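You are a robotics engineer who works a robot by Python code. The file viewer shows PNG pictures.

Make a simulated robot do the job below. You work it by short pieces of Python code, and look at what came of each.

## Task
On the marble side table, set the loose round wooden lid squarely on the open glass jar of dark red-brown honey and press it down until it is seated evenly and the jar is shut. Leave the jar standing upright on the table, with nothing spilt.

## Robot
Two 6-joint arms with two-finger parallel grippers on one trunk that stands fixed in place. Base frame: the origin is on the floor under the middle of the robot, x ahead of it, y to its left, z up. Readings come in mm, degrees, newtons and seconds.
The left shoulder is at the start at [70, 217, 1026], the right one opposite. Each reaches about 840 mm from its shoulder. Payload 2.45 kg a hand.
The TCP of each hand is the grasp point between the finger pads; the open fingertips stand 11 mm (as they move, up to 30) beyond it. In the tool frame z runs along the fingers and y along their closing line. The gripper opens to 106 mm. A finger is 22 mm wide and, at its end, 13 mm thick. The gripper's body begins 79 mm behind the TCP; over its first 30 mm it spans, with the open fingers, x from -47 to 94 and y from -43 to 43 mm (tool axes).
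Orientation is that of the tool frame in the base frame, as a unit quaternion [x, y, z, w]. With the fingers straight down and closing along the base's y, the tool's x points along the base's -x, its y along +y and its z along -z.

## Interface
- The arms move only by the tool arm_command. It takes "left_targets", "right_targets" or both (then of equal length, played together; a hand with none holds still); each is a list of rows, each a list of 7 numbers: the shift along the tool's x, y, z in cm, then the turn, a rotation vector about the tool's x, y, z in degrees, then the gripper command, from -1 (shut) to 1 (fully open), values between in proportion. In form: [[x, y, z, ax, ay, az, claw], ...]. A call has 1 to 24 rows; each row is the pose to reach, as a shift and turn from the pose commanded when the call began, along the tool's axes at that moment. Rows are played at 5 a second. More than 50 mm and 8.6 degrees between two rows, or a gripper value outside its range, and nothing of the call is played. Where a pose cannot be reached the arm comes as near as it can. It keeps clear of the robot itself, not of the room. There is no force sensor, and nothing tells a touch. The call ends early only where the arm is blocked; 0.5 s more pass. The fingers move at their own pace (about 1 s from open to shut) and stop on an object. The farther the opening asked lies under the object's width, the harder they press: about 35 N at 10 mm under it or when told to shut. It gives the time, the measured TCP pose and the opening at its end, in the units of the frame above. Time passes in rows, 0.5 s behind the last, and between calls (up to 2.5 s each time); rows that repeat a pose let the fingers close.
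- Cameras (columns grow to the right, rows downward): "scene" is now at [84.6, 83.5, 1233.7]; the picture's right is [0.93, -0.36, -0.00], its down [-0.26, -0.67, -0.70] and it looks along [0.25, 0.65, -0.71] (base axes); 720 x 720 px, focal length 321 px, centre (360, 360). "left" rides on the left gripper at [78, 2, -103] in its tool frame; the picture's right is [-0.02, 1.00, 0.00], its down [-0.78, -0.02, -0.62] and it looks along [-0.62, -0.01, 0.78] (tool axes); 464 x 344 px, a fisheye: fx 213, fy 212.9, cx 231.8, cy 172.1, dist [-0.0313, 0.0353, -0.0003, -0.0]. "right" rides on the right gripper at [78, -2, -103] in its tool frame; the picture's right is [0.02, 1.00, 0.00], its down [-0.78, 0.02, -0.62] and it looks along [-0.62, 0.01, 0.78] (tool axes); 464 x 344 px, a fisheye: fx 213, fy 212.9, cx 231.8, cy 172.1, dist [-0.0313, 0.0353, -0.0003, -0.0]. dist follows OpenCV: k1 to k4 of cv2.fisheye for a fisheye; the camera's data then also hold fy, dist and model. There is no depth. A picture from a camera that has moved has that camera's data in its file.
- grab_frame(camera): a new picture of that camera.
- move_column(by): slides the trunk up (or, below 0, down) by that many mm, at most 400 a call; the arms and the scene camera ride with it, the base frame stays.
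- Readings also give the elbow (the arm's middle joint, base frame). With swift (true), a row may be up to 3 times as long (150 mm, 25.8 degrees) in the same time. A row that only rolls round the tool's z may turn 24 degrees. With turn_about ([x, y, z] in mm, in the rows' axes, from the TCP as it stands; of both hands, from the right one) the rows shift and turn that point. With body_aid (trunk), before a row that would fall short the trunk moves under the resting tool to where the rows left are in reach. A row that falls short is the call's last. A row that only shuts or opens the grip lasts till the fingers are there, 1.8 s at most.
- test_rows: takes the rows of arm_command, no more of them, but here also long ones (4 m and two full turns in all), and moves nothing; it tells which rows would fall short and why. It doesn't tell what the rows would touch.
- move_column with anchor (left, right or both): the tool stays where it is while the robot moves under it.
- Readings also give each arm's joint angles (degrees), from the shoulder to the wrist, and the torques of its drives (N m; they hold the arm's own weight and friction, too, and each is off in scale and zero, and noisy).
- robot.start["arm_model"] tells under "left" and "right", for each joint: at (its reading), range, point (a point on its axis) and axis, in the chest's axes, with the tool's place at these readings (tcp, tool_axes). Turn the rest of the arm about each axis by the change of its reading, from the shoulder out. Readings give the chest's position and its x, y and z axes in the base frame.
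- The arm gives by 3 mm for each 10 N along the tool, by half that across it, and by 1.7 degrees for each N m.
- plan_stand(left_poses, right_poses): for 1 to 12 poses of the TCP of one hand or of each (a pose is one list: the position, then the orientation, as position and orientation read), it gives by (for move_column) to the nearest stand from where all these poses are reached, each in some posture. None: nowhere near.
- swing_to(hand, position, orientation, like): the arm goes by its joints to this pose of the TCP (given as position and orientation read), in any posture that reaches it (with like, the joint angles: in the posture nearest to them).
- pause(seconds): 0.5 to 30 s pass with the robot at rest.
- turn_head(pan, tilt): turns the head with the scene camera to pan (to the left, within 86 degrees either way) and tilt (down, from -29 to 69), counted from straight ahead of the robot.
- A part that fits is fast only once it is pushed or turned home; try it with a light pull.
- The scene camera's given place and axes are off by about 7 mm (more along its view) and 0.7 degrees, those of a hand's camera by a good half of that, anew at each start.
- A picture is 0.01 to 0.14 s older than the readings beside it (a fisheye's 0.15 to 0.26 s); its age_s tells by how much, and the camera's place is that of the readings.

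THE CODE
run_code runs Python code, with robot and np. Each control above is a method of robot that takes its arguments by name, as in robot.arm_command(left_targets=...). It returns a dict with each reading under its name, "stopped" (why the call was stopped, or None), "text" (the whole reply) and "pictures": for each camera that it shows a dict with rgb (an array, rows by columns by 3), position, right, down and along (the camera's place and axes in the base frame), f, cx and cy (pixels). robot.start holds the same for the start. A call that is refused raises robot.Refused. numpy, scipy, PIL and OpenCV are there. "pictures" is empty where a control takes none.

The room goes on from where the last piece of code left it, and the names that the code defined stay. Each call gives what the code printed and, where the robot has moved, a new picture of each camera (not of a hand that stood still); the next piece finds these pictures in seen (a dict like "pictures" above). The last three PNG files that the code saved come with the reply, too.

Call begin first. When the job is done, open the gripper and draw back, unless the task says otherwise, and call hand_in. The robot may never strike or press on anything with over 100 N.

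Request:
begin()

```text
The code runs in /workdir/runs/start0.
clock: 0.0
left_position: [397.8, 455.7, 939.7]
left_orientation: [0.0, 1.0, 0.0, -0.001]
left_width: 105.9
left_joint angles: [15.3, 100.0, 0.0, 105.4, 103.6, -102.1, 15.5]
left_joint torques: [7.49, 10.5, 1.2, -0.58, 0.17, -0.03, 0.13]
left_elbow: [85.8, 510.9, 1085.1]
right_position: [601.1, 33.1, 1019.1]
right_orientation: [0.0, 1.0, 0.001, -0.001]
right_width: 106.1
right_joint angles: [111.0, -23.4, 0.0, 1.6, 9.0, -110.6, 25.2]
right_joint torques: [18.44, 1.17, -2.67, 6.71, -0.09, 0.02, -0.05]
right_elbow: [315.0, -99.7, 1150.3]
trunk travel left (down, up): [-499.0, 441.0]
chest position: [3.8, 1.8, 1026.2]
chest axes: [[1.0, 0.0004, -0.0029], [-0.0004, 1.0, -0.0021], [0.0029, 0.0021, 1.0]]
head pan, tilt: [69.0, 45.5]
at 0 s; pictures: scene, right, left
```

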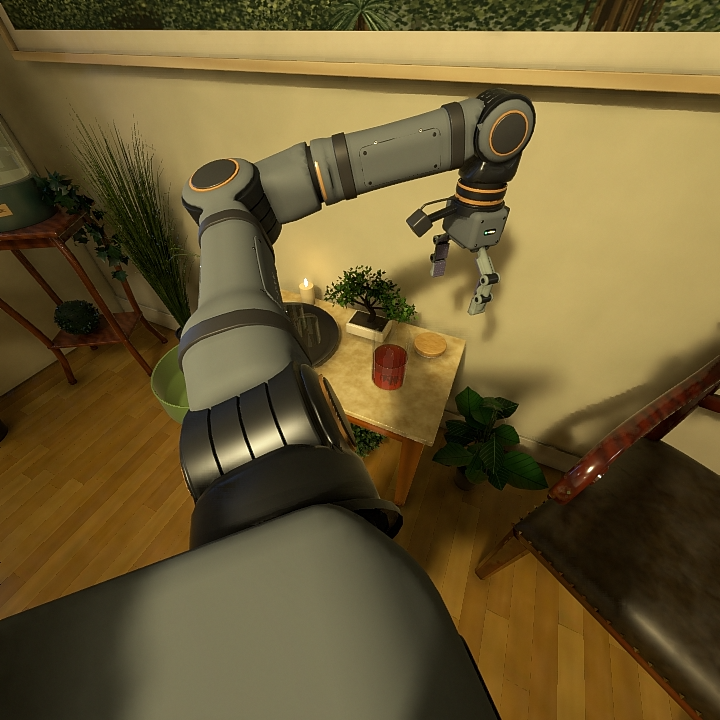

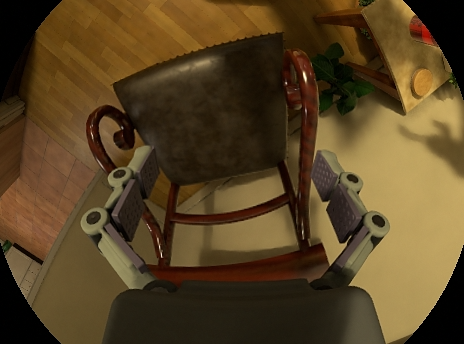

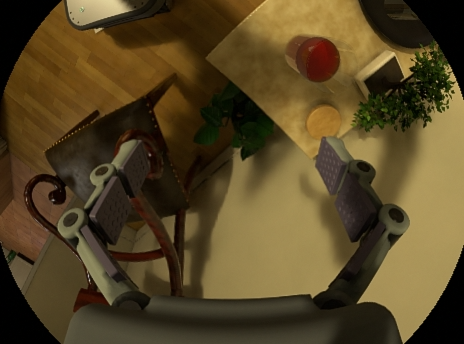

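```python
from PIL import Image
import cv2
from scipy.spatial.transform import Rotation as R
S=robot.start
print({k:v for k,v in S.items() if k not in('pictures','text')})
for k,p in S['pictures'].items():
    print(k,{a:b for a,b in p.items() if a!='rgb'})
def crop(p,box,s,name):
    im=Image.fromarray(p['rgb']).crop(box); im=im.resize((im.width*s,im.height*s),Image.LANCZOS); im.save(name)
crop(S['pictures']['scene'],(280,250,480,450),5,'a.png')
crop(S['pictures']['left'],(250,0,464,180),5,'b.png')
```

```text
{'stopped': None, 'clock': 0.0, 'left_position': [397.8, 455.7, 939.7], 'left_orientation': [0.0, 1.0, 0.0, -0.001], 'left_width': 105.9, 'left_joint angles': [15.3, 100.0, 0.0, 105.4, 103.6, -102.1, 15.5], 'left_joint torques': [7.49, 10.5, 1.2, -0.58, 0.17, -0.03, 0.13], 'left_elbow': [85.8, 510.9, 1085.1], 'right_position': [601.1, 33.1, 1019.1], 'right_orientation': [0.0, 1.0, 0.001, -0.001], 'right_width': 106.1, 'right_joint angles': [111.0, -23.4, 0.0, 1.6, 9.0, -110.6, 25.2], 'right_joint torques': [18.44, 1.17, -2.67, 6.71, -0.09, 0.02, -0.05], 'right_elbow': [315.0, -99.7, 1150.3], 'trunk travel left (down, up)': [-499.0, 441.0], 'chest position': [3.8, 1.8, 1026.2], 'chest axes': [[1.0, 0.0004, -0.0029], [-0.0004, 1.0, -0.0021], [0.0029, 0.0021, 1.0]], 'head pan, tilt': [69.0, 45.5], 'arm_model': {'left': {'at': [15.34, 99.97, 0.0, 105.36, 103.58, -102.1, 15.47], 'range': [[-66.0, 170.0], [-23.0, 147.0], [0.0, 0.0], [2.0, 144.0], [-164.0, 164.0], [-115.0, 55.0], [-172.0, 172.0]], 'point': [[67.0, 145.6, 0.9], [67.0, 214.6, 1.1], [62.8, 302.5, 16.2], [81.7, 507.6, 59.2], [185.1, 508.7, 88.1], [391.4, 451.4, 134.9], [391.7, 451.6, 79.9]], 'axis': [[0.0, -1.0, -0.0021], [0.9636, -0.0005, 0.2675], [0.0, 0.0, 0.0], [0.2634, 0.175, -0.9487], [-0.9414, 0.2613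, -0.2132], [-0.2665, -0.9638, -0.0044], [-0.0047, -0.0032, 1.0]], 'slides': [False, False, False, False, False, False, False], 'tcp': [392.5, 452.1, -82.1], 'tool_axes': [[-1.0, -0.0002, -0.0047], [-0.0003, 1.0, 0.0032], [0.0047, 0.0032, -1.0]]}, 'right': {'at': [110.99, -23.44, 0.0, 1.64, 8.97, -110.61, 25.23], 'range': [[-66.0, 170.0], [-23.0, 147.0], [0.0, 0.0], [2.0, 144.0], [-164.0, 164.0], [-115.0, 55.0], [-172.0, 172.0]], 'point': [[67.0, -149.8, 0.3], [67.0, -218.8, 0.2], [143.4, -183.3, 29.8], [310.9, -100.6, 126.6], [409.5, -59.3, 136.3], [594.7, 27.7, 214.9], [595.0, 28.1, 159.9]], 'axis': [[0.0, -1.0, -0.0021], [0.361, 0.0019, -0.9326], [0.0, 0.0, 0.0], [0.371, -0.9177, 0.1417], [0.8449, 0.397, 0.3585], [0.4266, -0.9044, -0.0039], [0.0046, 0.0065, -1.0]], 'slides': [False, False, False, False, False, False, False], 'tcp': [595.7, 29.1, -2.1], 'tool_axes': [[-1.0, -0.0003, -0.0046], [-0.0003, 1.0, 0.0065], [0.0046, 0.0065, -1.0]]}}}
scene {'position': array([  84.6,   83.5, 1233.7]), 'right': array([ 0.9339, -0.3574, -0.002 ]), 'down': array([-0.2568, -0.667 , -0.6994]), 'along': array([ 0.2486,  0.6537, -0.7148]), 'f': 320.8, 'cx': 360.0, 'cy': 360.0, 'age_s': 0.046}
right {'position': array([ 524. ,   30.2, 1123.3]), 'right': array([-0.0224,  0.9998,  0.0032]), 'down': array([0.7846, 0.0156, 0.6198]), 'along': array([ 0.6196,  0.0164, -0.7848]), 'f': 213.0, 'cx': 231.8, 'cy': 172.1, 'fy': 212.9, 'dist': array([-0.0313,  0.0353, -0.0003, -0.    ]), 'model': 'fisheye', 'age_s': 0.164}
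left {'position': array([ 319.6,  457.2, 1042.2]), 'right': array([ 0.0209,  0.9998, -0.001 ]), 'down': array([ 0.7832, -0.0158,  0.6216]), 'along': array([ 0.6214, -0.0138, -0.7833]), 'f': 213.0, 'cx': 231.8, 'cy': 172.1, 'fy': 212.9, 'dist': array([-0.0313,  0.0353, -0.0003, -0.    ]), 'model': 'fisheye', 'age_s': 0.211}
at 0 s; pictures: a.png, b.png
```

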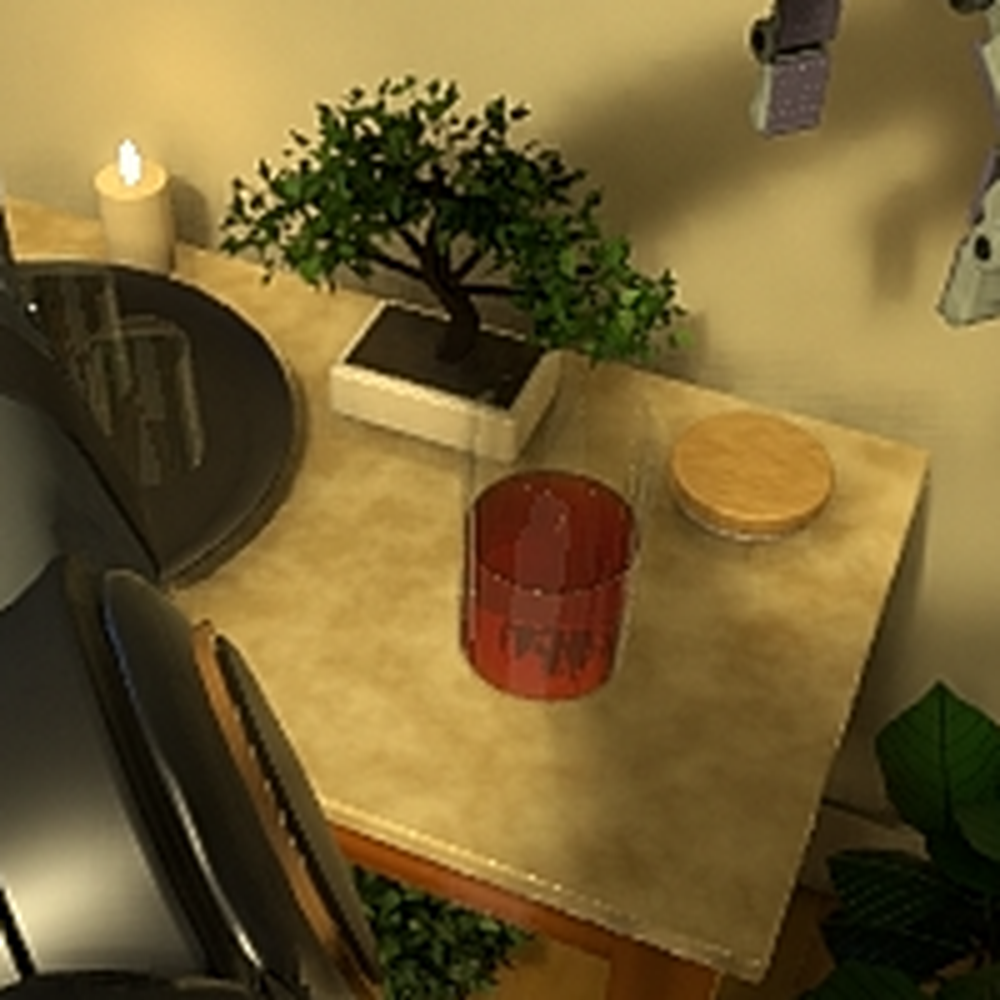

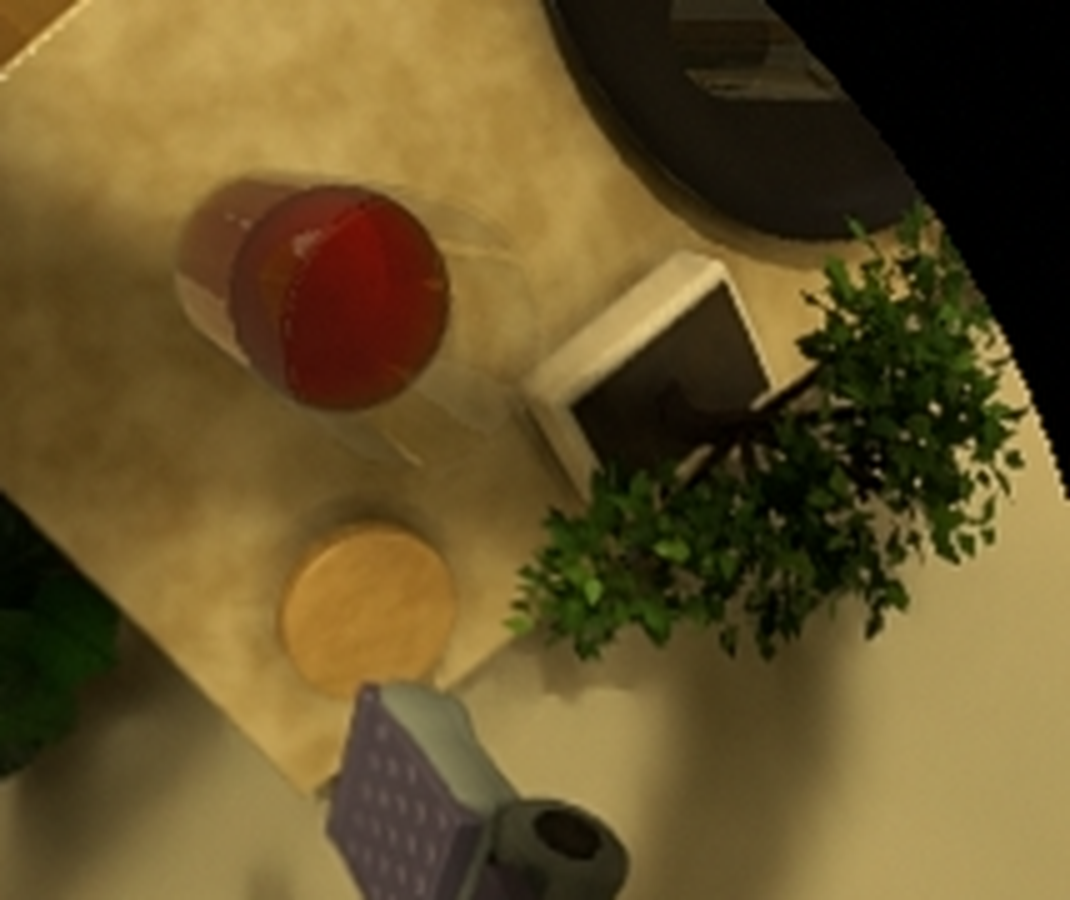

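```python
def ray(p,u,v):
    if p.get('model')=='fisheye':
        x=(u-p['cx'])/p['f']; y=(v-p['cy'])/p['fy']; td=np.hypot(x,y); k=p['dist']; t=td
        for _ in range(20):
            t=t-(t*(1+k[0]*t**2+k[1]*t**4+k[2]*t**6+k[3]*t**8)-td)/(1+3*k[0]*t**2+5*k[1]*t**4+7*k[2]*t**6+9*k[3]*t**8)
        d=np.array([x/td*np.sin(t),y/td*np.sin(t),np.cos(t)]) if td>1e-9 else np.array([0,0,1.])
    else:
        d=np.array([(u-p['cx'])/p['f'],(v-p['cy'])/p['f'],1]); d/=np.linalg.norm(d)
    M=np.array([p['right'],p['down'],p['along']]).T
    d=M@d
    return np.array(p['position'],float),d/np.linalg.norm(d)
def proj(p,X):
    X=np.atleast_2d(X).astype(float)
    M=np.array([p['right'],p['down'],p['along']])
    c=(X-p['position'])@M.T
    if p.get('model')=='fisheye':
        r=np.hypot(c[:,0],c[:,1])+1e-12; t=np.arctan2(r,c[:,2]); k=p['dist']
        td=t*(1+k[0]*t**2+k[1]*t**4+k[2]*t**6+k[3]*t**8)
        return np.c_[p['cx']+p['f']*td*c[:,0]/r,p['cy']+p['fy']*td*c[:,1]/r]
    return np.c_[p['cx']+p['f']*c[:,0]/c[:,2],p['cy']+p['f']*c[:,1]/c[:,2]]
def tri(rays):
    A=np.zeros((3,3));b=np.zeros(3)
    for o,d in rays:
        P=np.eye(3)-np.outer(d,d);A+=P;b+=P@o
    X=np.linalg.solve(A,b)
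    return X.round(1),[round(float(np.linalg.norm(np.cross(X-o,d))),1) for o,d in rays]
def onz(p,u,v,z):
    o,d=ray(p,u,v); return o+d*(z-o[2])/d[2]
sc=S['pictures']['scene'];lf=S['pictures']['left'];rt=S['pictures']['right']
a=lambda x,y:ray(sc,280+x/5-.5,250+y/5-.5)
b=lambda x,y:ray(lf,250+x/5-.5,y/5-.5)
print('lid',tri([a(752,466),b(368,615)]))
print('honey',tri([a(552,532),b(340,297)]))
print('corner far',tri([a(928,455),b(312,795)]))
print('corner near',tri([a(762,975),ray(lf,206,57)]))
print('bonsai tip',tri([a(692,335),b(512,625)]))
print('rim',tri([a(562,400),b(410,340)]))
print('lid r',tri([a(752,466),b(368,615),ray(rt,422,82)]))
```

```text
lid (array([541.3, 688.6, 564.8]), [3.4, 3.4])
honey (array([369.1, 619.1, 635.5]), [3.7, 3.7])
corner far (array([695.7, 705.3, 508.5]), [2.8, 2.8])
corner near (array([384.7, 394.1, 534.7]), [3.4, 3.4])
bonsai tip (array([498.3, 713.8, 660.6]), [4.5, 4.5])
rim (array([364.8, 605. , 737.3]), [0.3, 0.3])
lid r (array([560. , 708.7, 536.3]), [4.2, 8.5, 4.9])
at 0 s; pictures: none, as the robot has not moved
```

```python
last=dict(S)
cmd={'left':[np.array(S['left_position']),R.from_quat([0,1,0,0])],'right':[np.array(S['right_position']),R.from_quat([0,1,0,0])]}
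grip={'left':1.0,'right':1.0}
DOWN=R.from_quat([0,1,0,0])
def yawR(y,pitch=0,roll=0): return R.from_euler('z',y,degrees=True)*DOWN*R.from_euler('y',pitch,degrees=True)*R.from_euler('x',roll,degrees=True)
def rows_to(h,pos,rot,g=None,step=25,astep=6,hold=0,base=None):
    p0,r0=base or cmd[h]
    pos=np.array(pos,float); g=grip[h] if g is None else g
    dp=r0.inv().apply(pos-p0); rv=(r0.inv()*rot).as_rotvec(degrees=True)
    n=int(max(1,np.ceil(np.linalg.norm(dp)/step),np.ceil(np.linalg.norm(rv)/astep)))
    rows=[list(dp/10*i/n)+list(rv*i/n)+[g] for i in range(1,n+1)]
    return [[float(x) for x in r] for r in rows+[rows[-1]]*hold]
def show(r,h='left'):
    rot=R.from_quat(r[h+'_orientation'])
    print('t',r['clock'],'stop',r['stopped'],'pos',r[h+'_position'],'eul',(rot*DOWN.inv()).as_euler('zyx',degrees=True).round(1),'w',r[h+'_width'],'\n  q',r[h+'_joint angles'],'tq',r[h+'_joint torques'],'elbow',r[h+'_elbow'],'chest',r.get('chest position'))
def go(pos=None,rot=None,g=None,h='left',step=25,astep=6,hold=0,**kw):
    global last
    pos=cmd[h][0] if pos is None else np.array(pos,float); rot=cmd[h][1] if rot is None else rot
    rows=rows_to(h,pos,rot,g,step,astep,hold)
    r=robot.arm_command(**{h+'_targets':rows},**kw)
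    last=r
    if g is not None: grip[h]=g
    if r['stopped']:
        print(r['text']); cmd[h]=[np.array(r[h+'_position']),R.from_quat(r[h+'_orientation'])]
    else: cmd[h]=[pos,rot]
    show(r,h)
    return r
def test(pos,rot,h='left'):
    print(robot.test_rows(**{h+'_targets':rows_to(h,pos,rot,step=45,astep=8)})['text'])
test([430,580,900],yawR(45))
print(robot.plan_stand(left_poses=[[550,700,555]+list(yawR(45).as_quat()),[367,612,800]+list(yawR(45).as_quat())])['text'])
print(robot.plan_stand(left_poses=[[550,700,555]+list(yawR(135).as_quat()),[367,612,800]+list(yawR(135).as_quat())])['text'])
```

```text
every row is in reach
by: None
by: None
at 0 s; pictures: scene
```

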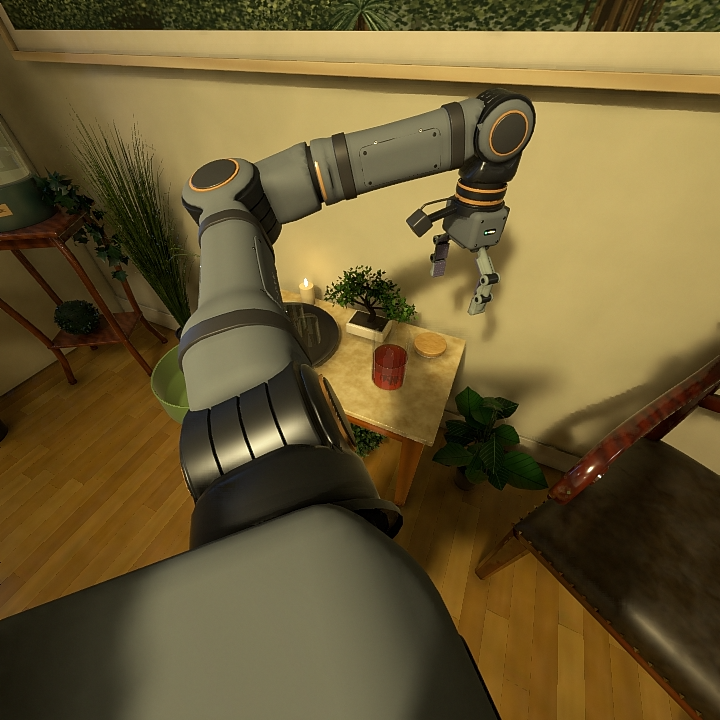

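```python
views=[]
def snap(cam='left'):
    r=robot.grab_frame(camera=cam); p=r['pictures'][cam]; 
    if cam=='left': views.append(p)
    return p
def big(p,name,s=3):
    im=Image.fromarray(p['rgb']); im.resize((im.width*s,im.height*s),Image.LANCZOS).save(name)
views.append(lf)
go([430,580,900],yawR(45))
p=snap(); big(p,'a.png')
```

```text
t 2.9 stop None pos [428.6, 579.0, 900.2] eul [44.9 -0.2  0.1] w 105.9 
  q [-6.0, 109.9, 0.0, 80.0, 110.5, -87.0, 35.5] tq [9.22, 12.87, 1.31, -1.49, 0.1, -0.13, 0.17] elbow [114.9, 494.5, 1125.9] chest [3.8, 2.1, 1026.2]
at 3 s; pictures: scene, left, a.png
```

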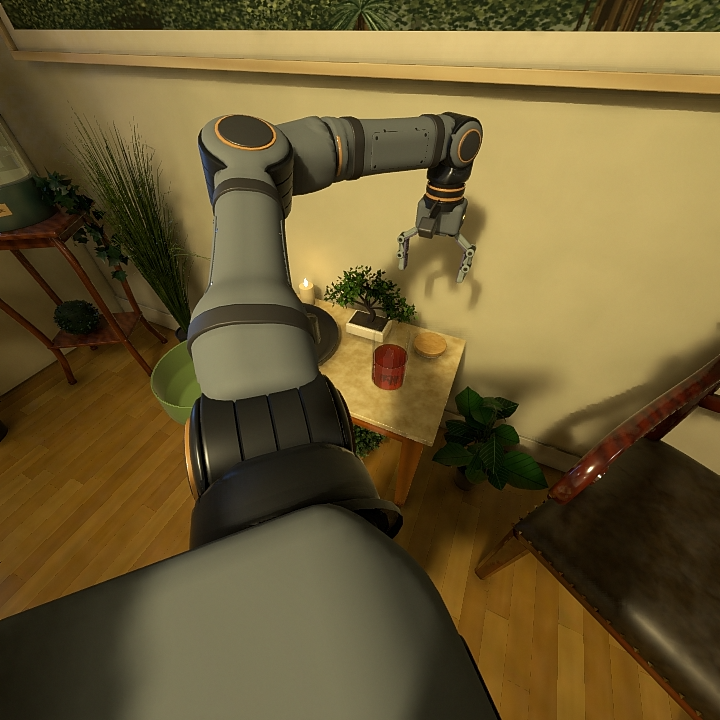

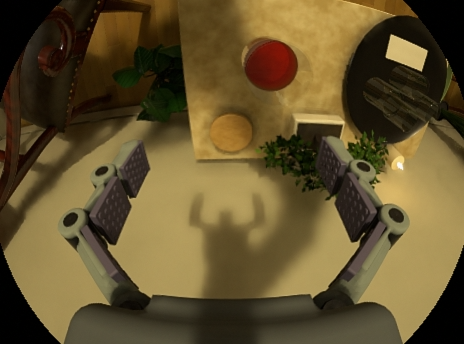

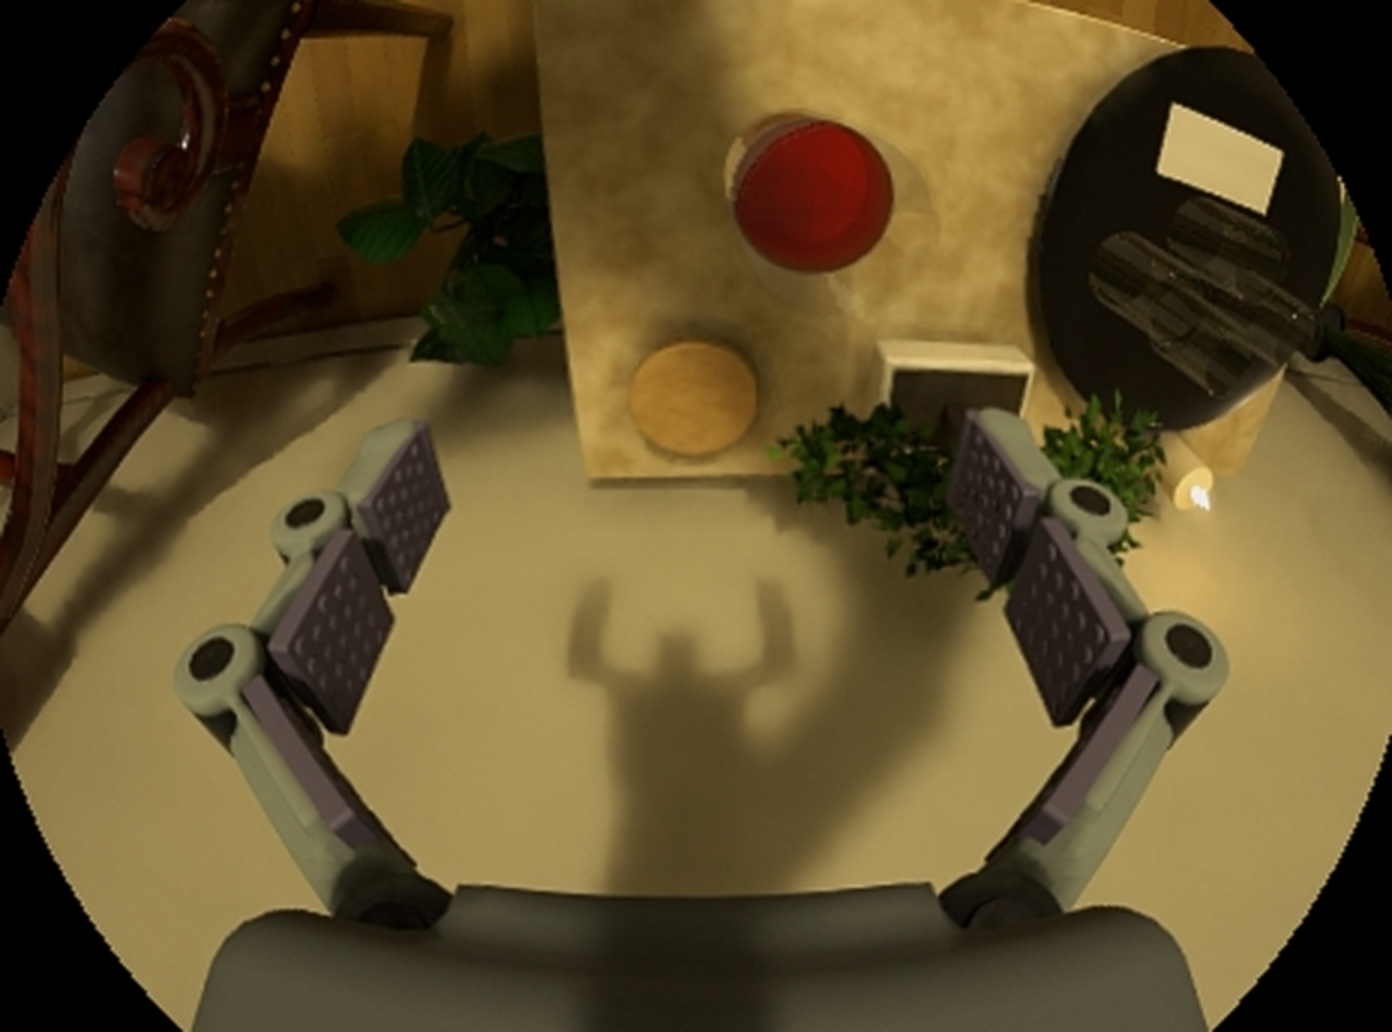

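```python
E1=np.array([1,1,0])/2**.5;E2=np.array([-1,1,0])/2**.5;E3=np.array([0,0,1.])
def W(a,b,z): return a*E1+b*E2+z*E3
def T(X): X=np.array(X); return np.stack([X@E1,X@E2,X@E3],-1).round(1)
print(T(cmd['left'][0]))
go(W(560,150,850),yawR(45))
p=snap(); big(p,'a.png')
go(W(560,20,790),yawR(65))
p=snap(); big(p,'b.png')
```

```text
[714.2 106.1 900. ]
t 4.0 stop None pos [411.4, 568.2, 894.1] eul [44.9 -0.  -0.1] w 105.9 
  q [14.0, 90.6, 0.0, 86.0, 89.6, -103.8, 40.8] tq [7.8, 12.62, 1.22, 1.27, 0.22, -0.11, 0.13] elbow [99.1, 513.2, 1038.3] chest [3.7, 2.3, 1025.9]
t 5.7 stop None pos [500.5, 476.0, 834.0] eul [65.1  0.4 -0.1] w 105.9 
  q [-32.6, 134.4, 0.0, 83.8, 136.8, -62.0, 60.2] tq [13.25, 7.07, 1.06, -4.58, 0.24, -0.02, 0.09] elbow [210.2, 426.5, 1189.3] chest [3.6, 1.2, 1026.4]
at 6 s; pictures: scene, left, a.png, b.png
```

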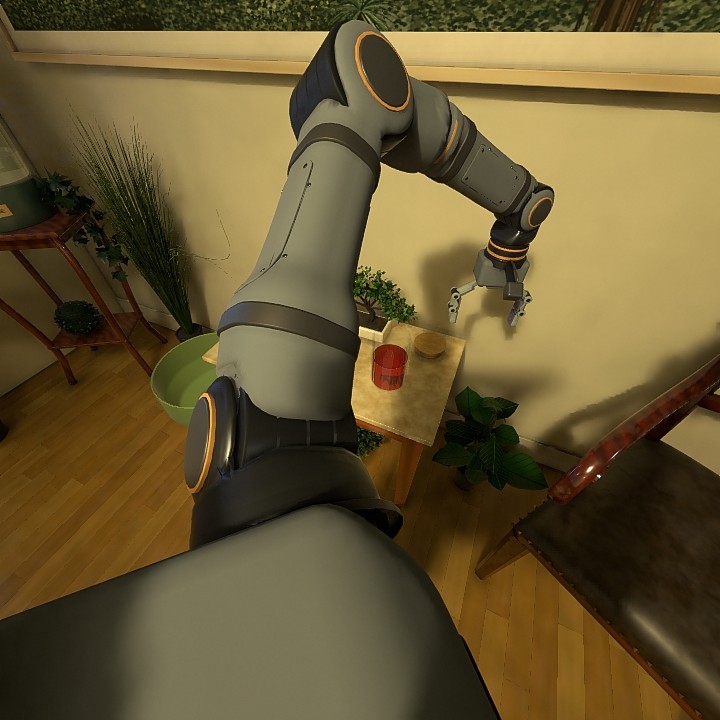

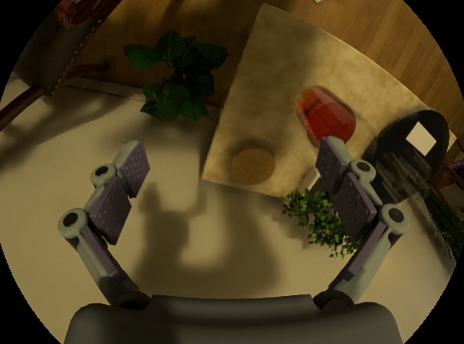

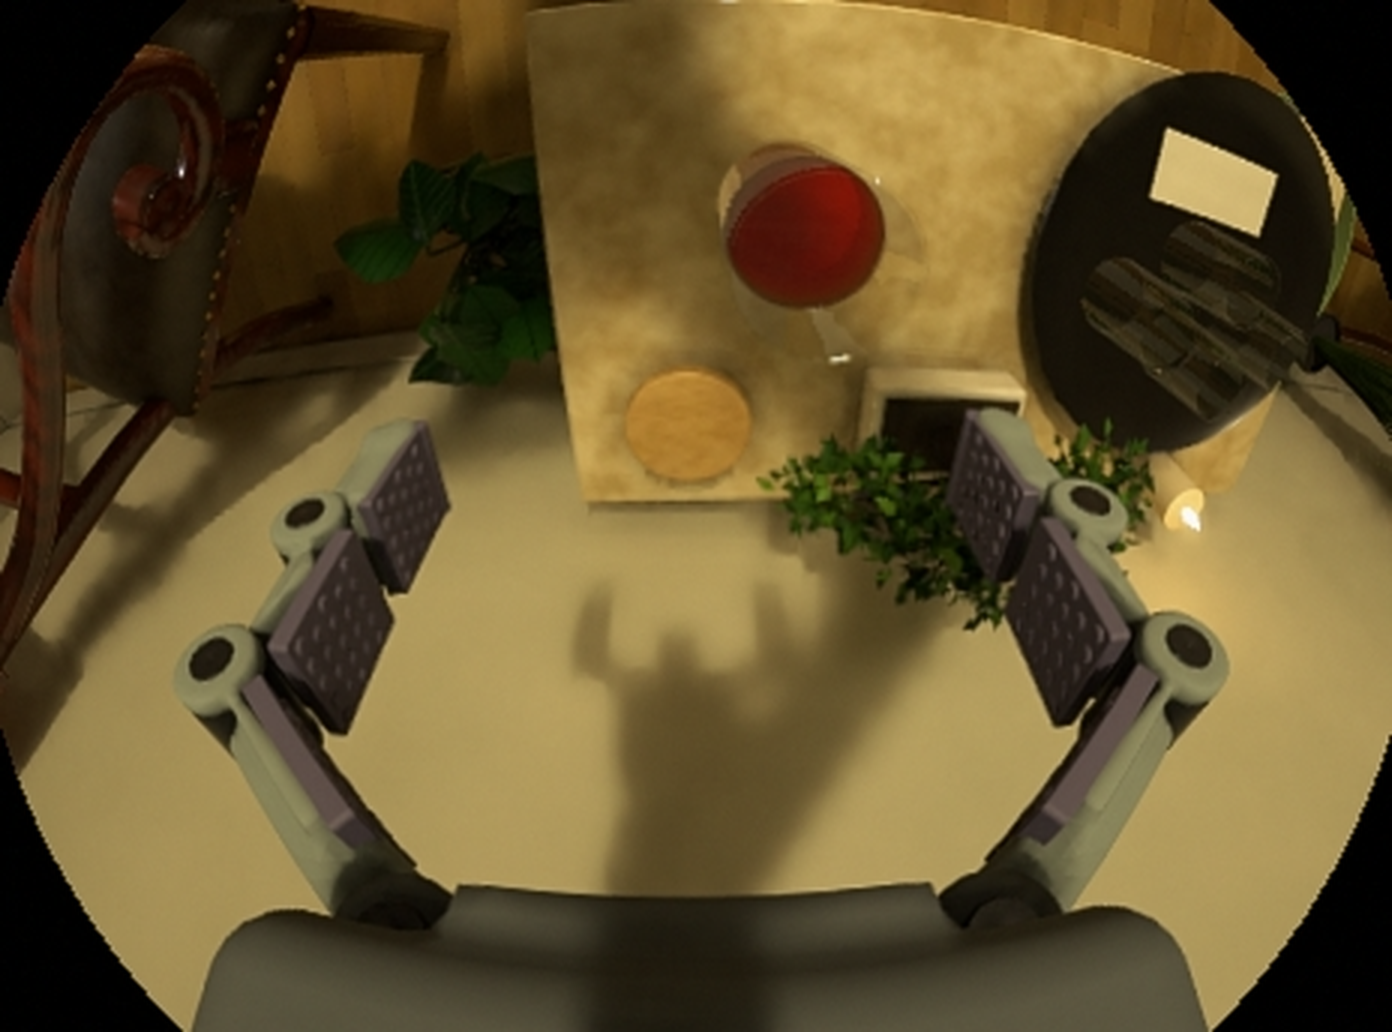

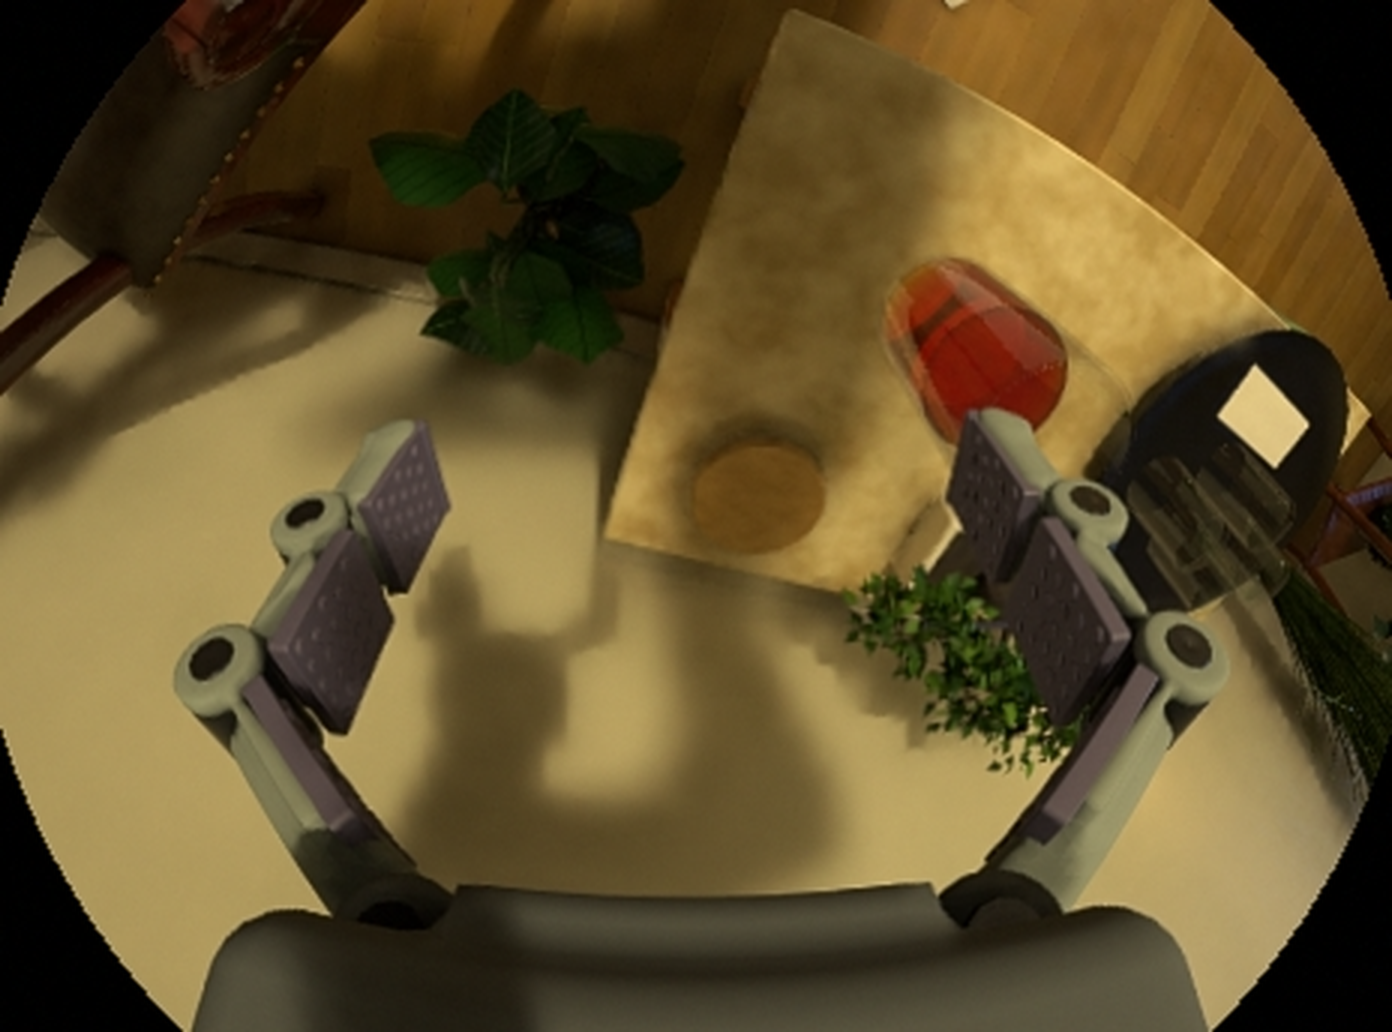

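```python
print(last['text'])
print(T(last['left_position']))
def sync(r,h='left'):
    cmd[h]=[np.array(r[h+'_position']),R.from_quat(r[h+'_orientation'])]
sync(last)
test(W(560,20,790),yawR(65))
```

```text
clock: 5.7
left_position: [500.5, 476.0, 834.0]
left_orientation: [-0.538, 0.843, 0.001, -0.003]
left_width: 105.9
left_joint angles: [-32.6, 134.4, 0.0, 83.8, 136.8, -62.0, 60.2]
left_joint torques: [13.25, 7.07, 1.06, -4.58, 0.24, -0.02, 0.09]
left_elbow: [210.2, 426.5, 1189.3]
right_position: [601.3, 33.2, 1019.4]
right_orientation: [0.0, 1.0, 0.001, -0.001]
right_width: 106.1
right_joint angles: [111.1, -23.5, 0.0, 1.5, 9.0, -110.6, 25.3]
right_joint torques: [18.34, 0.99, -2.94, 6.85, -0.1, 0.03, -0.05]
right_elbow: [312.9, -98.1, 1155.2]
left joints allow a turn about the tool's z of: [230.0, -110.0]
trunk travel left (down, up): [-499.0, 441.0]
chest position: [3.6, 1.2, 1026.4]
chest axes: [[1.0, 0.0, -0.0035], [0.0, 1.0, -0.0019], [0.0035, 0.0019, 1.0]]
head pan, tilt: [69.0, 45.5]
[690.5 -17.3 834. ]
left hand would fall short: row 4 (row 4: the arm can't take that pose from this posture; short by 36.0 mm and 0.0 degrees; the last pose is in reach with the trunk moved by -150.0 mm; with body_aid the robot looks for a place from which the rows are in reach)
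at 6 s; pictures: scene
```

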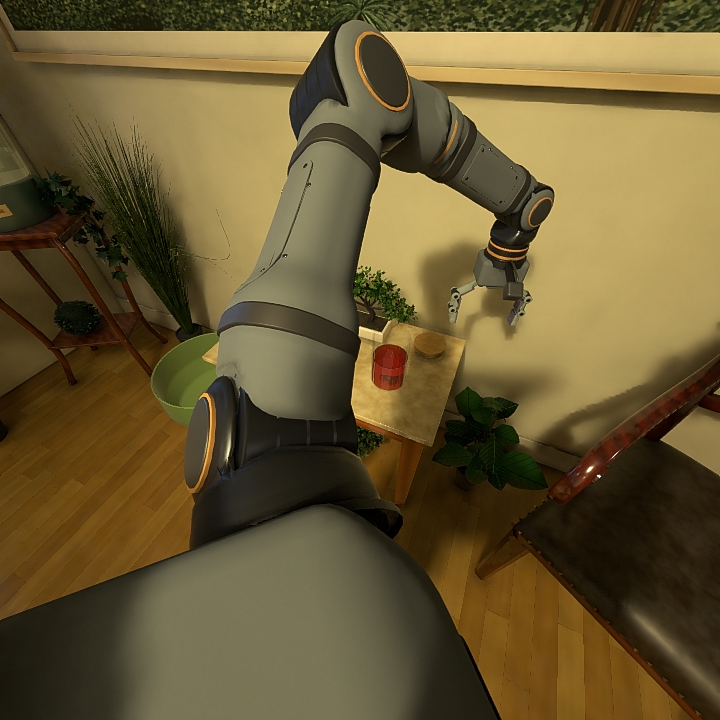

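```python
from scipy.optimize import least_squares
AM=S['arm_model']
def fk(q,cz=1026.2,h='left',full=False):
    m=AM[h]; Rm=np.eye(3); t=np.zeros(3); pts=[]
    CA=np.array(S['chest axes']).T; C=np.array([3.8,1.8,cz])
    for i in range(7):
        pt=np.array(m['point'][i]); ax=np.array(m['axis'][i])
        pts.append(Rm@pt+t)
        if np.linalg.norm(ax)<.5: continue
        Ri=R.from_rotvec(ax/np.linalg.norm(ax)*np.radians(q[i]-m['at'][i])).as_matrix()
        t=Rm@(pt-Ri@pt)+t; Rm=Rm@Ri
    tcp=C+CA@(Rm@np.array(m['tcp'])+t); Rt=CA@Rm@np.array(m['tool_axes']).T
    if full: return tcp,Rt,np.array(pts)@CA.T+C
    return tcp,Rt
print(fk(last['left_joint angles'],full=True))
idx=[0,1,3,4,5,6]
def ik(pos,rot,cz,q0,h='left'):
    rg=np.array(AM[h]['range'])[idx]; Rd=rot.as_matrix()
    def f(x):
        q=np.zeros(7);q[idx]=x; p,Rt=fk(q,cz,h)
        return np.r_[p-pos,200*R.from_matrix(Rd.T@Rt).as_rotvec()]
    s=least_squares(f,np.clip(np.array(q0,float)[idx],rg[:,0]+.1,rg[:,1]-.1),bounds=(rg[:,0],rg[:,1]),max_nfev=40)
    q=np.zeros(7);q[idx]=s.x
    return q,np.linalg.norm(s.fun)
v=lambda i,x,y:ray(views[i],x/3-.5,y/3-.5)
for n,rs in dict(lid=[b(368,615),v(1,693,397),v(2,688,424),v(3,759,499)],
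  cfar=[b(312,795),v(1,590,478),v(2,587,501),v(3,606,538)],
  cnear=[ray(lf,206,57),v(2,527,14),v(3,789,9)],
  honey=[b(340,297),v(1,813,196),v(2,806,231)],
  bonsai=[b(512,625),v(1,768,452),v(2,760,485),v(3,845,597)]).items():
    X,e=tri(rs); print(n,X,T(X),e)
```

```text
(array([498.67883563, 475.63680102, 836.09406131]), array([[-4.19773761e-01, -9.07671384e-01, -2.89022877e-03],
       [-9.07646275e-01,  4.19683763e-01,  1.91502005e-03],
       [-5.23589925e-04,  3.42722047e-03, -1.00001657e+00]]), array([[  70.74437   ,  147.42869   , 1026.59994   ],
       [  70.7582058 ,  216.42912636, 1026.63673332],
       [ 104.34989979,  280.20906889, 1079.32318456],
       [ 207.69906863,  429.16201381, 1186.11596415],
       [ 306.7220911 ,  458.18737062, 1156.44980638],
       [ 499.24260074,  475.15695634, 1053.09811143],
       [ 499.11414382,  475.29926351,  998.09691091]]))
lid [548.7 692.  543.9] [877.3 101.3 543.9] [7.6, 3.1, 3.0, 1.9]
cfar [685.6 689.8 520.4] [972.6   3.  520.4] [10.0, 3.9, 3.9, 3.4]
cnear [387.1 383.7 508.9] [545.   -2.4 508.9] [9.2, 4.4, 4.9]
honey [366.9 608.  661.3] [689.4 170.5 661.3] [4.7, 3.0, 2.2]
bonsai [506.9 723.5 639.8] [870.  153.2 639.8] [6.8, 3.1, 3.0, 1.5]
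at 6 s; pictures: none, as the robot has not moved
```

```python
def toolR(az,lean,flip=False):
    # fingers lean outward along azimuth az; flip: camera on the far side
    r=R.from_euler('z',az,degrees=True)*R.from_euler('y',-lean,degrees=True)*DOWN
    return r*R.from_euler('z',180,degrees=True) if flip else r
print(toolR(45,30).as_matrix().round(2))
seeds=[[-30,130,0,60,130,-50,40],[30,50,0,60,50,-90,40],[80,50,0,40,0,-90,0],[-30,130,0,40,130,-50,-140],[30,50,0,60,50,-90,-140]]
def allik(pos,rot,cz):
    out=[]
    for s in seeds:
        q,e=ik(pos,rot,cz,s)
        if e<1 and not any(np.abs(q-o).max()<2 for o in out): out.append(q)
    return out
JAR=W(690,171,0)
def jarclear(P,top=740,rad=48):
    pts=np.vstack([np.linspace(P[1],P[3],20),np.linspace(P[3],P[5],20),np.linspace(P[5],P[6],5)])
    dr=np.maximum(np.linalg.norm(pts[:,:2]-JAR[:2],axis=1)-rad,0); dz=np.maximum(pts[:,2]-top,0)
    return np.hypot(dr,dz).min()
import time;t0=time.time()
for az,lean in [(45,15),(45,20),(45,25),(45,30),(45,40),(60,25),(60,30),(75,30)]:
  for cz in [700,780,860,940]:
    for q in allik(W(877,101,535),toolR(az,lean),cz):
        P=fk(q,cz,full=True)[2]
        print(az,lean,cz,q.round(0),'elb',T(P[3]).round(0),'wr',T(P[5]).round(0),'clr',jarclear(P).round(0))
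print(time.time()-t0)
```

```text
[[-0.61 -0.71  0.35]
 [-0.61  0.71  0.35]
 [-0.5   0.   -0.87]]
45 15 700 [-66. 134.   0.  25. 162. -68.   4.] elb [496. 113. 757.] wr [820. 101. 744.] clr 20.0
45 15 700 [ 79.  46.   0.  23.   8. -90.   2.] elb [502. 107. 689.] wr [821. 101. 745.] clr 20.0
45 15 780 [ 68.  46.   0.  24.  15. -83.   3.] elb [498. 112. 729.] wr [821. 101. 745.] clr 18.0
45 20 700 [-54. 131.   0.  41. 149. -56.  11.] elb [486. 139. 792.] wr [803. 101. 739.] clr 19.0
45 20 700 [ 64.  49.   0.  41.  18. -92.   7.] elb [495. 129. 642.] wr [803. 101. 739.] clr 12.0
45 20 780 [-65. 131.   0.  41. 156. -48.   9.] elb [496. 128. 837.] wr [803. 101. 739.] clr 33.0
45 20 780 [ 53.  49.   0.  41.  24. -84.   9.] elb [485. 139. 688.] wr [803. 101. 739.] clr 8.0
45 20 860 [ 50.  46.   0.  32.  25. -73.   8.] elb [480. 129. 752.] wr [803. 101. 739.] clr 12.0
45 25 700 [-46. 128.   0.  52. 137. -48.  18.] elb [476. 163. 806.] wr [785. 101. 732.] clr 14.0
45 25 700 [ 54.  52.   0.  52.  25. -91.  11.] elb [486. 152. 618.] wr [785. 101. 732.] clr 5.0
45 25 780 [-57. 128.   0.  52. 144. -39.  17.] elb [489. 148. 854.] wr [785. 101. 732.] clr 27.0
45 25 780 [ 44.  52.   0.  51.  30. -81.  14.] elb [474. 163. 669.] wr [785. 101. 732.] clr 2.0
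45 25 860 [ 40.  48.   0.  44.  30. -71.  13.] elb [466. 155. 728.] wr [785. 101. 732.] clr 5.0
45 25 940 [ 46.  43.   0.  24.  25. -56.   7.] elb [472. 120. 810.] wr [785. 101. 732.] clr 22.0
45 30 700 [-40. 124.   0.  60. 123. -43.  27.] elb [468. 185. 811.] wr [768. 101. 723.] clr 6.0
45 30 700 [ 46.  56.   0.  60.  30. -87.  16.] elb [477. 177. 605.] wr [768. 101. 723.] clr 0.0
45 30 780 [-52. 125.   0.  59. 129. -32.  27.] elb [484. 166. 862.] wr [768. 101. 723.] clr 17.0
45 30 780 [ 36.  55.   0.  59.  34. -77.  19.] elb [463. 187. 658.] wr [768. 101. 723.] clr 0.0
45 30 860 [ 32.  50.   0.  53.  32. -67.  18.] elb [454. 177. 715.] wr [768. 101. 723.] clr 2.0
45 30 940 [ 35.  44.   0.  38.  28. -54.  14.] elb [454. 146. 783.] wr [768. 101. 723.] clr 10.0
45 40 700 [-30. 117.   0.  73.  93. -37.  48.] elb [456. 226. 802.] wr [737. 101. 701.] clr 0.0
45 40 700 [ 30.  63.   0.  73.  38. -76.  27.] elb [456. 226. 599.] wr [737. 101. 701.] clr 0.0
45 40 780 [-45. 119.   0.  71.  92. -24.  57.] elb [474. 198. 863.] wr [737. 101. 701.] clr 2.0
45 40 780 [ 22.  60.   0.  71.  36. -66.  30.] elb [444. 229. 655.] wr [737. 101. 701.] clr 0.0
45 40 860 [-65. 126.   0.  64.  95. -12.  67.] elb [494. 152. 909.] wr [737. 101. 701.] clr 12.0
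45 40 860 [ 19.  54.   0.  64.  31. -57.  29.] elb [434. 212. 704.] wr [737. 101. 701.] clr 1.0
45 40 940 [ 22.  46.   0.  51.  26. -46.  25.] elb [429. 179. 760.] wr [737. 101. 701.] clr 8.0
60 25 700 [-49. 131.   0.  50. 133. -51.  37.] elb [480. 142. 806.] wr [788.  77. 732.] clr 29.0
60 25 700 [ 58.  49.   0.  50.  15. -92.  25.] elb [490. 132. 620.] wr [788.  77. 732.] clr 26.0
60 25 780 [-60. 132.   0.  50. 139. -42.  37.] elb [492. 128. 852.] wr [788.  77. 732.] clr 42.0
60 25 780 [ 48.  48.   0.  49.  19. -84.  29.] elb [478. 143. 669.] wr [788.  77. 732.] clr 23.0
60 25 860 [ 44.  45.   0.  42.  19. -73.  29.] elb [470. 135. 729.] wr [788.  77. 732.] clr 27.0
60 25 940 [ 53.  40.   0.  17.  13. -55.  25.] elb [480.  97. 827.] wr [788.  77. 732.] clr 45.0
60 30 700 [-44. 129.   0.  58. 121. -46.  47.] elb [474. 158. 815.] wr [772.  73. 723.] clr 27.0
60 30 700 [ 50.  51.   0.  58.  18. -90.  29.] elb [482. 150. 603.] wr [772.  73. 723.] clr 26.0
60 30 780 [-56. 130.   0.  57. 124. -36.  49.] elb [488. 141. 863.] wr [772.  73. 723.] clr 38.0
60 30 780 [ 41.  50.   0.  57.  21. -81.  33.] elb [468. 160. 654.] wr [772.  73. 723.] clr 24.0
60 30 860 [ 36.  46.   0.  50.  19. -71.  34.] elb [458. 152. 713.] wr [772.  73. 723.] clr 27.0
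60 30 940 [ 40.  41.   0.  34.  15. -57.  32.] elb [459. 123. 787.] wr [772.  73. 723.] clr 36.0
75 30 700 [-51. 135.   0.  52. 124. -52.  61.] elb [481. 126. 809.] wr [783.  47. 723.] clr 51.0
75 30 700 [ 57.  45.   0.  52.   4. -93.  41.] elb [488. 118. 611.] wr [783.  47. 723.] clr 51.0
75 30 700 [ -51.  135.    0.   52.  -56.   52. -119.] elb [481. 125. 809.] wr [783.  47. 723.] clr 51.0
75 30 780 [-62. 135.   0.  51. 127. -43.  64.] elb [493. 110. 853.] wr [783.  47. 723.] clr 61.0
75 30 780 [ 48.  45.   0.  51.   8. -85.  45.] elb [476. 128. 660.] wr [783.  47. 723.] clr 49.0
75 30 780 [ -62.  135.    0.   51.  -53.   43. -116.] elb [493. 110. 853.] wr [783.  47. 723.] clr 61.0
75 30 860 [ 44.  42.   0.  43.   7. -74.  48.] elb [468. 120. 722.] wr [783.  47. 723.] clr 52.0
75 30 940 [ 53.  37.   0.  17.  -1. -55.  48.] elb [477.  83. 822.] wr [783.  47. 723.] clr 67.0
5.655846118927002
at 6 s; pictures: none, as the robot has not moved
```

```python
print('scroll',tri([ray(sc,560,492),v(1,150,178),ray(lf,135,160)]))
print('seat corner',tri([ray(sc,516,531),ray(rt,283,32),ray(lf,146,96)]))
print('back corner',tri([ray(rt,324,245),ray(lf,172,290)]))
for pos in ([450,-150,1030],[400,-200,1030],[450,-100,1050]):
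    test(pos,DOWN,'right')
for cz in (700,740,780,820):
  for nm,pos,rot in [('lid',W(877,101,535),toolR(85,30)),('lidup',W(877,101,600),toolR(85,30)),('mid',W(800,90,780),toolR(85,30)),('jar',W(690,171,750),toolR(85,30)),('jarup',W(690,171,800),toolR(85,30)),('jarv',W(690,171,750),toolR(85,0)),('view',W(600,171,800),toolR(45,0)),('view',W(600,171,800),toolR(45,20))]:
    for q in allik(pos,rot,cz):
        P=fk(q,cz,full=True)[2]
        if q[1]>90: print(cz,nm,q.round(0),'elb',T(P[3]).round(0),'wr',T(P[5]).round(0),'clr',jarclear(P).round(0))
```

```text
scroll (array([632.4, 188.8, 563.2]), [51.6, 41.6, 23.2])
seat corner (array([508. , 183.2, 420.4]), [6.7, 12.3, 8.2])
back corner (array([949.9, 267.4, 846.6]), [19.7, 19.7])
right hand would fall short: row 1, 2, 3, 4, 5, 6 (row 1: joint 2, 3 at its end (1 is at the shoulder); short by 38.0 mm and 0.0 degrees; no clear posture reaches the last pose from here; with body_aid the robot looks for a place from which the rows are in reach)
right hand would fall short: row 1, 2, 3, 4, 5, 6, 7 (row 1: joint 2, 3 at its end (1 is at the shoulder); short by 43.0 mm and 0.0 degrees; no clear posture reaches the last pose from here; with body_aid the robot looks for a place from which the rows are in reach)
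right hand would fall short: row 1, 2, 3, 4, 5 (row 1: joint 2, 3 at its end (1 is at the shoulder); short by 39.0 mm and 0.0 degrees; no clear posture reaches the last pose from here; with body_aid the robot looks for a place from which the rows are in reach)
700 lid [-57. 138.   0.  45. 128. -57.  68.] elb [486. 102. 796.] wr [794.  31. 723.] clr 66.0
700 lidup [-52. 139.   0.  41. 129. -65.  63.] elb [479. 103. 815.] wr [794.  31. 788.] clr 88.0
700 mid [-26. 144.   0.  51. 121. -83.  63.] elb [420. 132. 905.] wr [717.  20. 968.] clr 203.0
700 jar [  21.  113.    0.   93.   82. -106.   78.] elb [388. 307. 818.] wr [607. 101. 938.] clr 154.0
700 jarup [  14.  126.    0.   86.   95. -100.   74.] elb [362. 283. 878.] wr [607. 101. 988.] clr 203.0
700 jarv [   2.  123.    0.   63.  120. -106.   62.] elb [396. 261. 865.] wr [690. 171. 967.] clr 172.0
740 lid [-62. 138.   0.  45. 130. -53.  70.] elb [492.  97. 819.] wr [794.  31. 723.] clr 70.0
740 lid [ -62.  138.    0.   45.  -50.   53. -111.] elb [492.  97. 819.] wr [794.  31. 723.] clr 70.0
740 lidup [-55. 138.   0.  44. 128. -60.  66.] elb [483. 104. 845.] wr [794.  31. 788.] clr 95.0
740 mid [-24. 141.   0.  59. 117. -79.  69.] elb [421. 148. 940.] wr [717.  20. 968.] clr 203.0
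740 jarup [  19.  116.    0.   92.   86. -104.   78.] elb [381. 303. 873.] wr [607. 101. 988.] clr 203.0
740 jarv [   7.  115.    0.   70.  112. -105.   67.] elb [402. 284. 871.] wr [690. 171. 967.] clr 172.0
780 lidup [-59. 138.   0.  45. 129. -56.  69.] elb [488. 101. 870.] wr [794.  31. 788.] clr 102.0
780 mid [-24. 138.   0.  66. 113. -75.  74.] elb [425. 161. 972.] wr [717.  20. 968.] clr 203.0
780 jarv [  15.  105.    0.   76.  100. -108.   70.] elb [413. 300. 861.] wr [690. 171. 967.] clr 172.0
820 lidup [-64. 138.   0.  45. 130. -52.  70.] elb [494.  95. 891.] wr [794.  31. 788.] clr 108.0
820 lidup [ -64.  138.    0.   45.  -50.   52. -110.] elb [494.  94. 891.] wr [794.  31. 788.] clr 108.0
820 mid [-24. 135.   0.  70. 110. -72.  78.] elb [ 432.  170. 1001.] wr [717.  20. 968.] clr 203.0
at 6 s; pictures: scene
```

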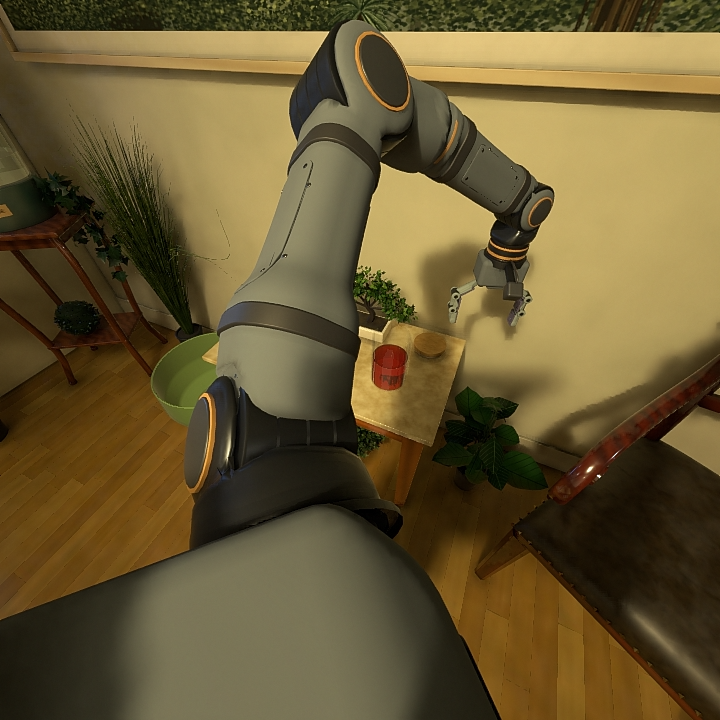

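```python
print('arm front',tri([ray(sc,555,493),ray(rt,296,52)]))
for uv in [(600,465),(650,422),(700,388)]:
    best=min([(tri([ray(sc,*uv),ray(rt,u,vv)])[1][0],u,vv) for u,vv in zip(np.interp(np.arange(55,250,3),[55,80,120,180,245],[298,309,310,306,303]),np.arange(55,250,3))])
    print(uv,tri([ray(sc,*uv),ray(rt,best[1],best[2])]))
q0=last['right_joint angles']
for pos,lean in [([550,-100,1080],20),([520,-150,1120],30),([500,-200,1150],45),([560,-60,1120],25),([600,0,1150],30)]:
    q,e=ik(np.array(pos,float),toolR(0,lean),1026,q0,'right'); print(pos,lean,q.round(0),round(e,1))
```

```text
arm front (array([566.7, 196.7, 553.5]), [5.1, 5.1])
(600, 465) (array([588.4, 182.1, 682.5]), [0.7, 0.7])
(650, 422) (array([712.2, 205.1, 721.5]), [0.3, 0.3])
(700, 388) (array([844.1, 219.1, 748. ]), [0.3, 0.3])
[550, -100, 1080] 20 [ 118.  -14.    0.    2.    2. -115.   14.] 90.7
[520, -150, 1120] 30 [ 124.   -9.    0.    2.    1. -115.    9.] 126.1
[500, -200, 1150] 45 [ 130.   -2.    0.    2.   -0. -115.    2.] 160.8
[560, -60, 1120] 25 [ 123.  -18.    0.    2.    3. -115.   18.] 72.6
[600, 0, 1150] 30 [ 108.  -23.    0.   32.   -4. -115.   21.] 33.6
at 6 s; pictures: none, as the robot has not moved
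```

```python
for uv in [(92,130),(105,165),(135,205)]: print(onz(rt,*uv,690).round(0))
for pos,lean in [([640,-30,1040],20),([660,-30,1080],35),([620,-30,1080],45),([601,-40,1019],0)]:
    q,e=ik(np.array(pos,float),toolR(0,lean),1026,q0,'right'); print(pos,lean,q.round(0),round(e,1))
    test(pos,toolR(0,lean),'right')
```

```text
[ 733. -330.  690.]
[ 847. -327.  690.]
[1009. -273.  690.]
[640, -30, 1040] 20 [ 112.  -19.    0.    2.    1. -101.   19.] 33.3
right hand would fall short: row 1, 2, 3 (row 1: joint 2, 3 at its end (1 is at the shoulder); short by 22.0 mm and 6.0 degrees; the last pose is in reach with the trunk moved by -100.0 mm; with body_aid the robot looks for a place from which the rows are in reach)
[660, -30, 1080] 35 [116. -20.   0.   2.  -3. -93.  20.] 47.0
right hand would fall short: row 1, 2, 3, 4, 5 (row 1: joint 2, 3 at its end (1 is at the shoulder); short by 18.0 mm and 6.0 degrees; the last pose is in reach with the trunk moved by -50.0 mm; with body_aid the robot looks for a place from which the rows are in reach)
[620, -30, 1080] 45 [117. -23.   0.   2.  -7. -95.  24.] 93.2
right hand would fall short: row 1, 2, 3, 4, 5, 6 (row 1: joint 2, 3 at its end (1 is at the shoulder); short by 14.0 mm and 7.0 degrees; the last pose is in reach with the trunk moved by -200.0 mm; with body_aid the robot looks for a place from which the rows are in reach)
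[601, -40, 1019] 0 [ 110.  -17.    0.    2.    6. -114.   19.] 17.0
right hand would fall short: row 1, 2 (row 1: joint 2, 3 at its end (1 is at the shoulder); short by 32.0 mm and 0.0 degrees; no clear posture reaches the last pose from here; with body_aid the robot looks for a place from which the rows are in reach)
at 6 s; pictures: scene
```

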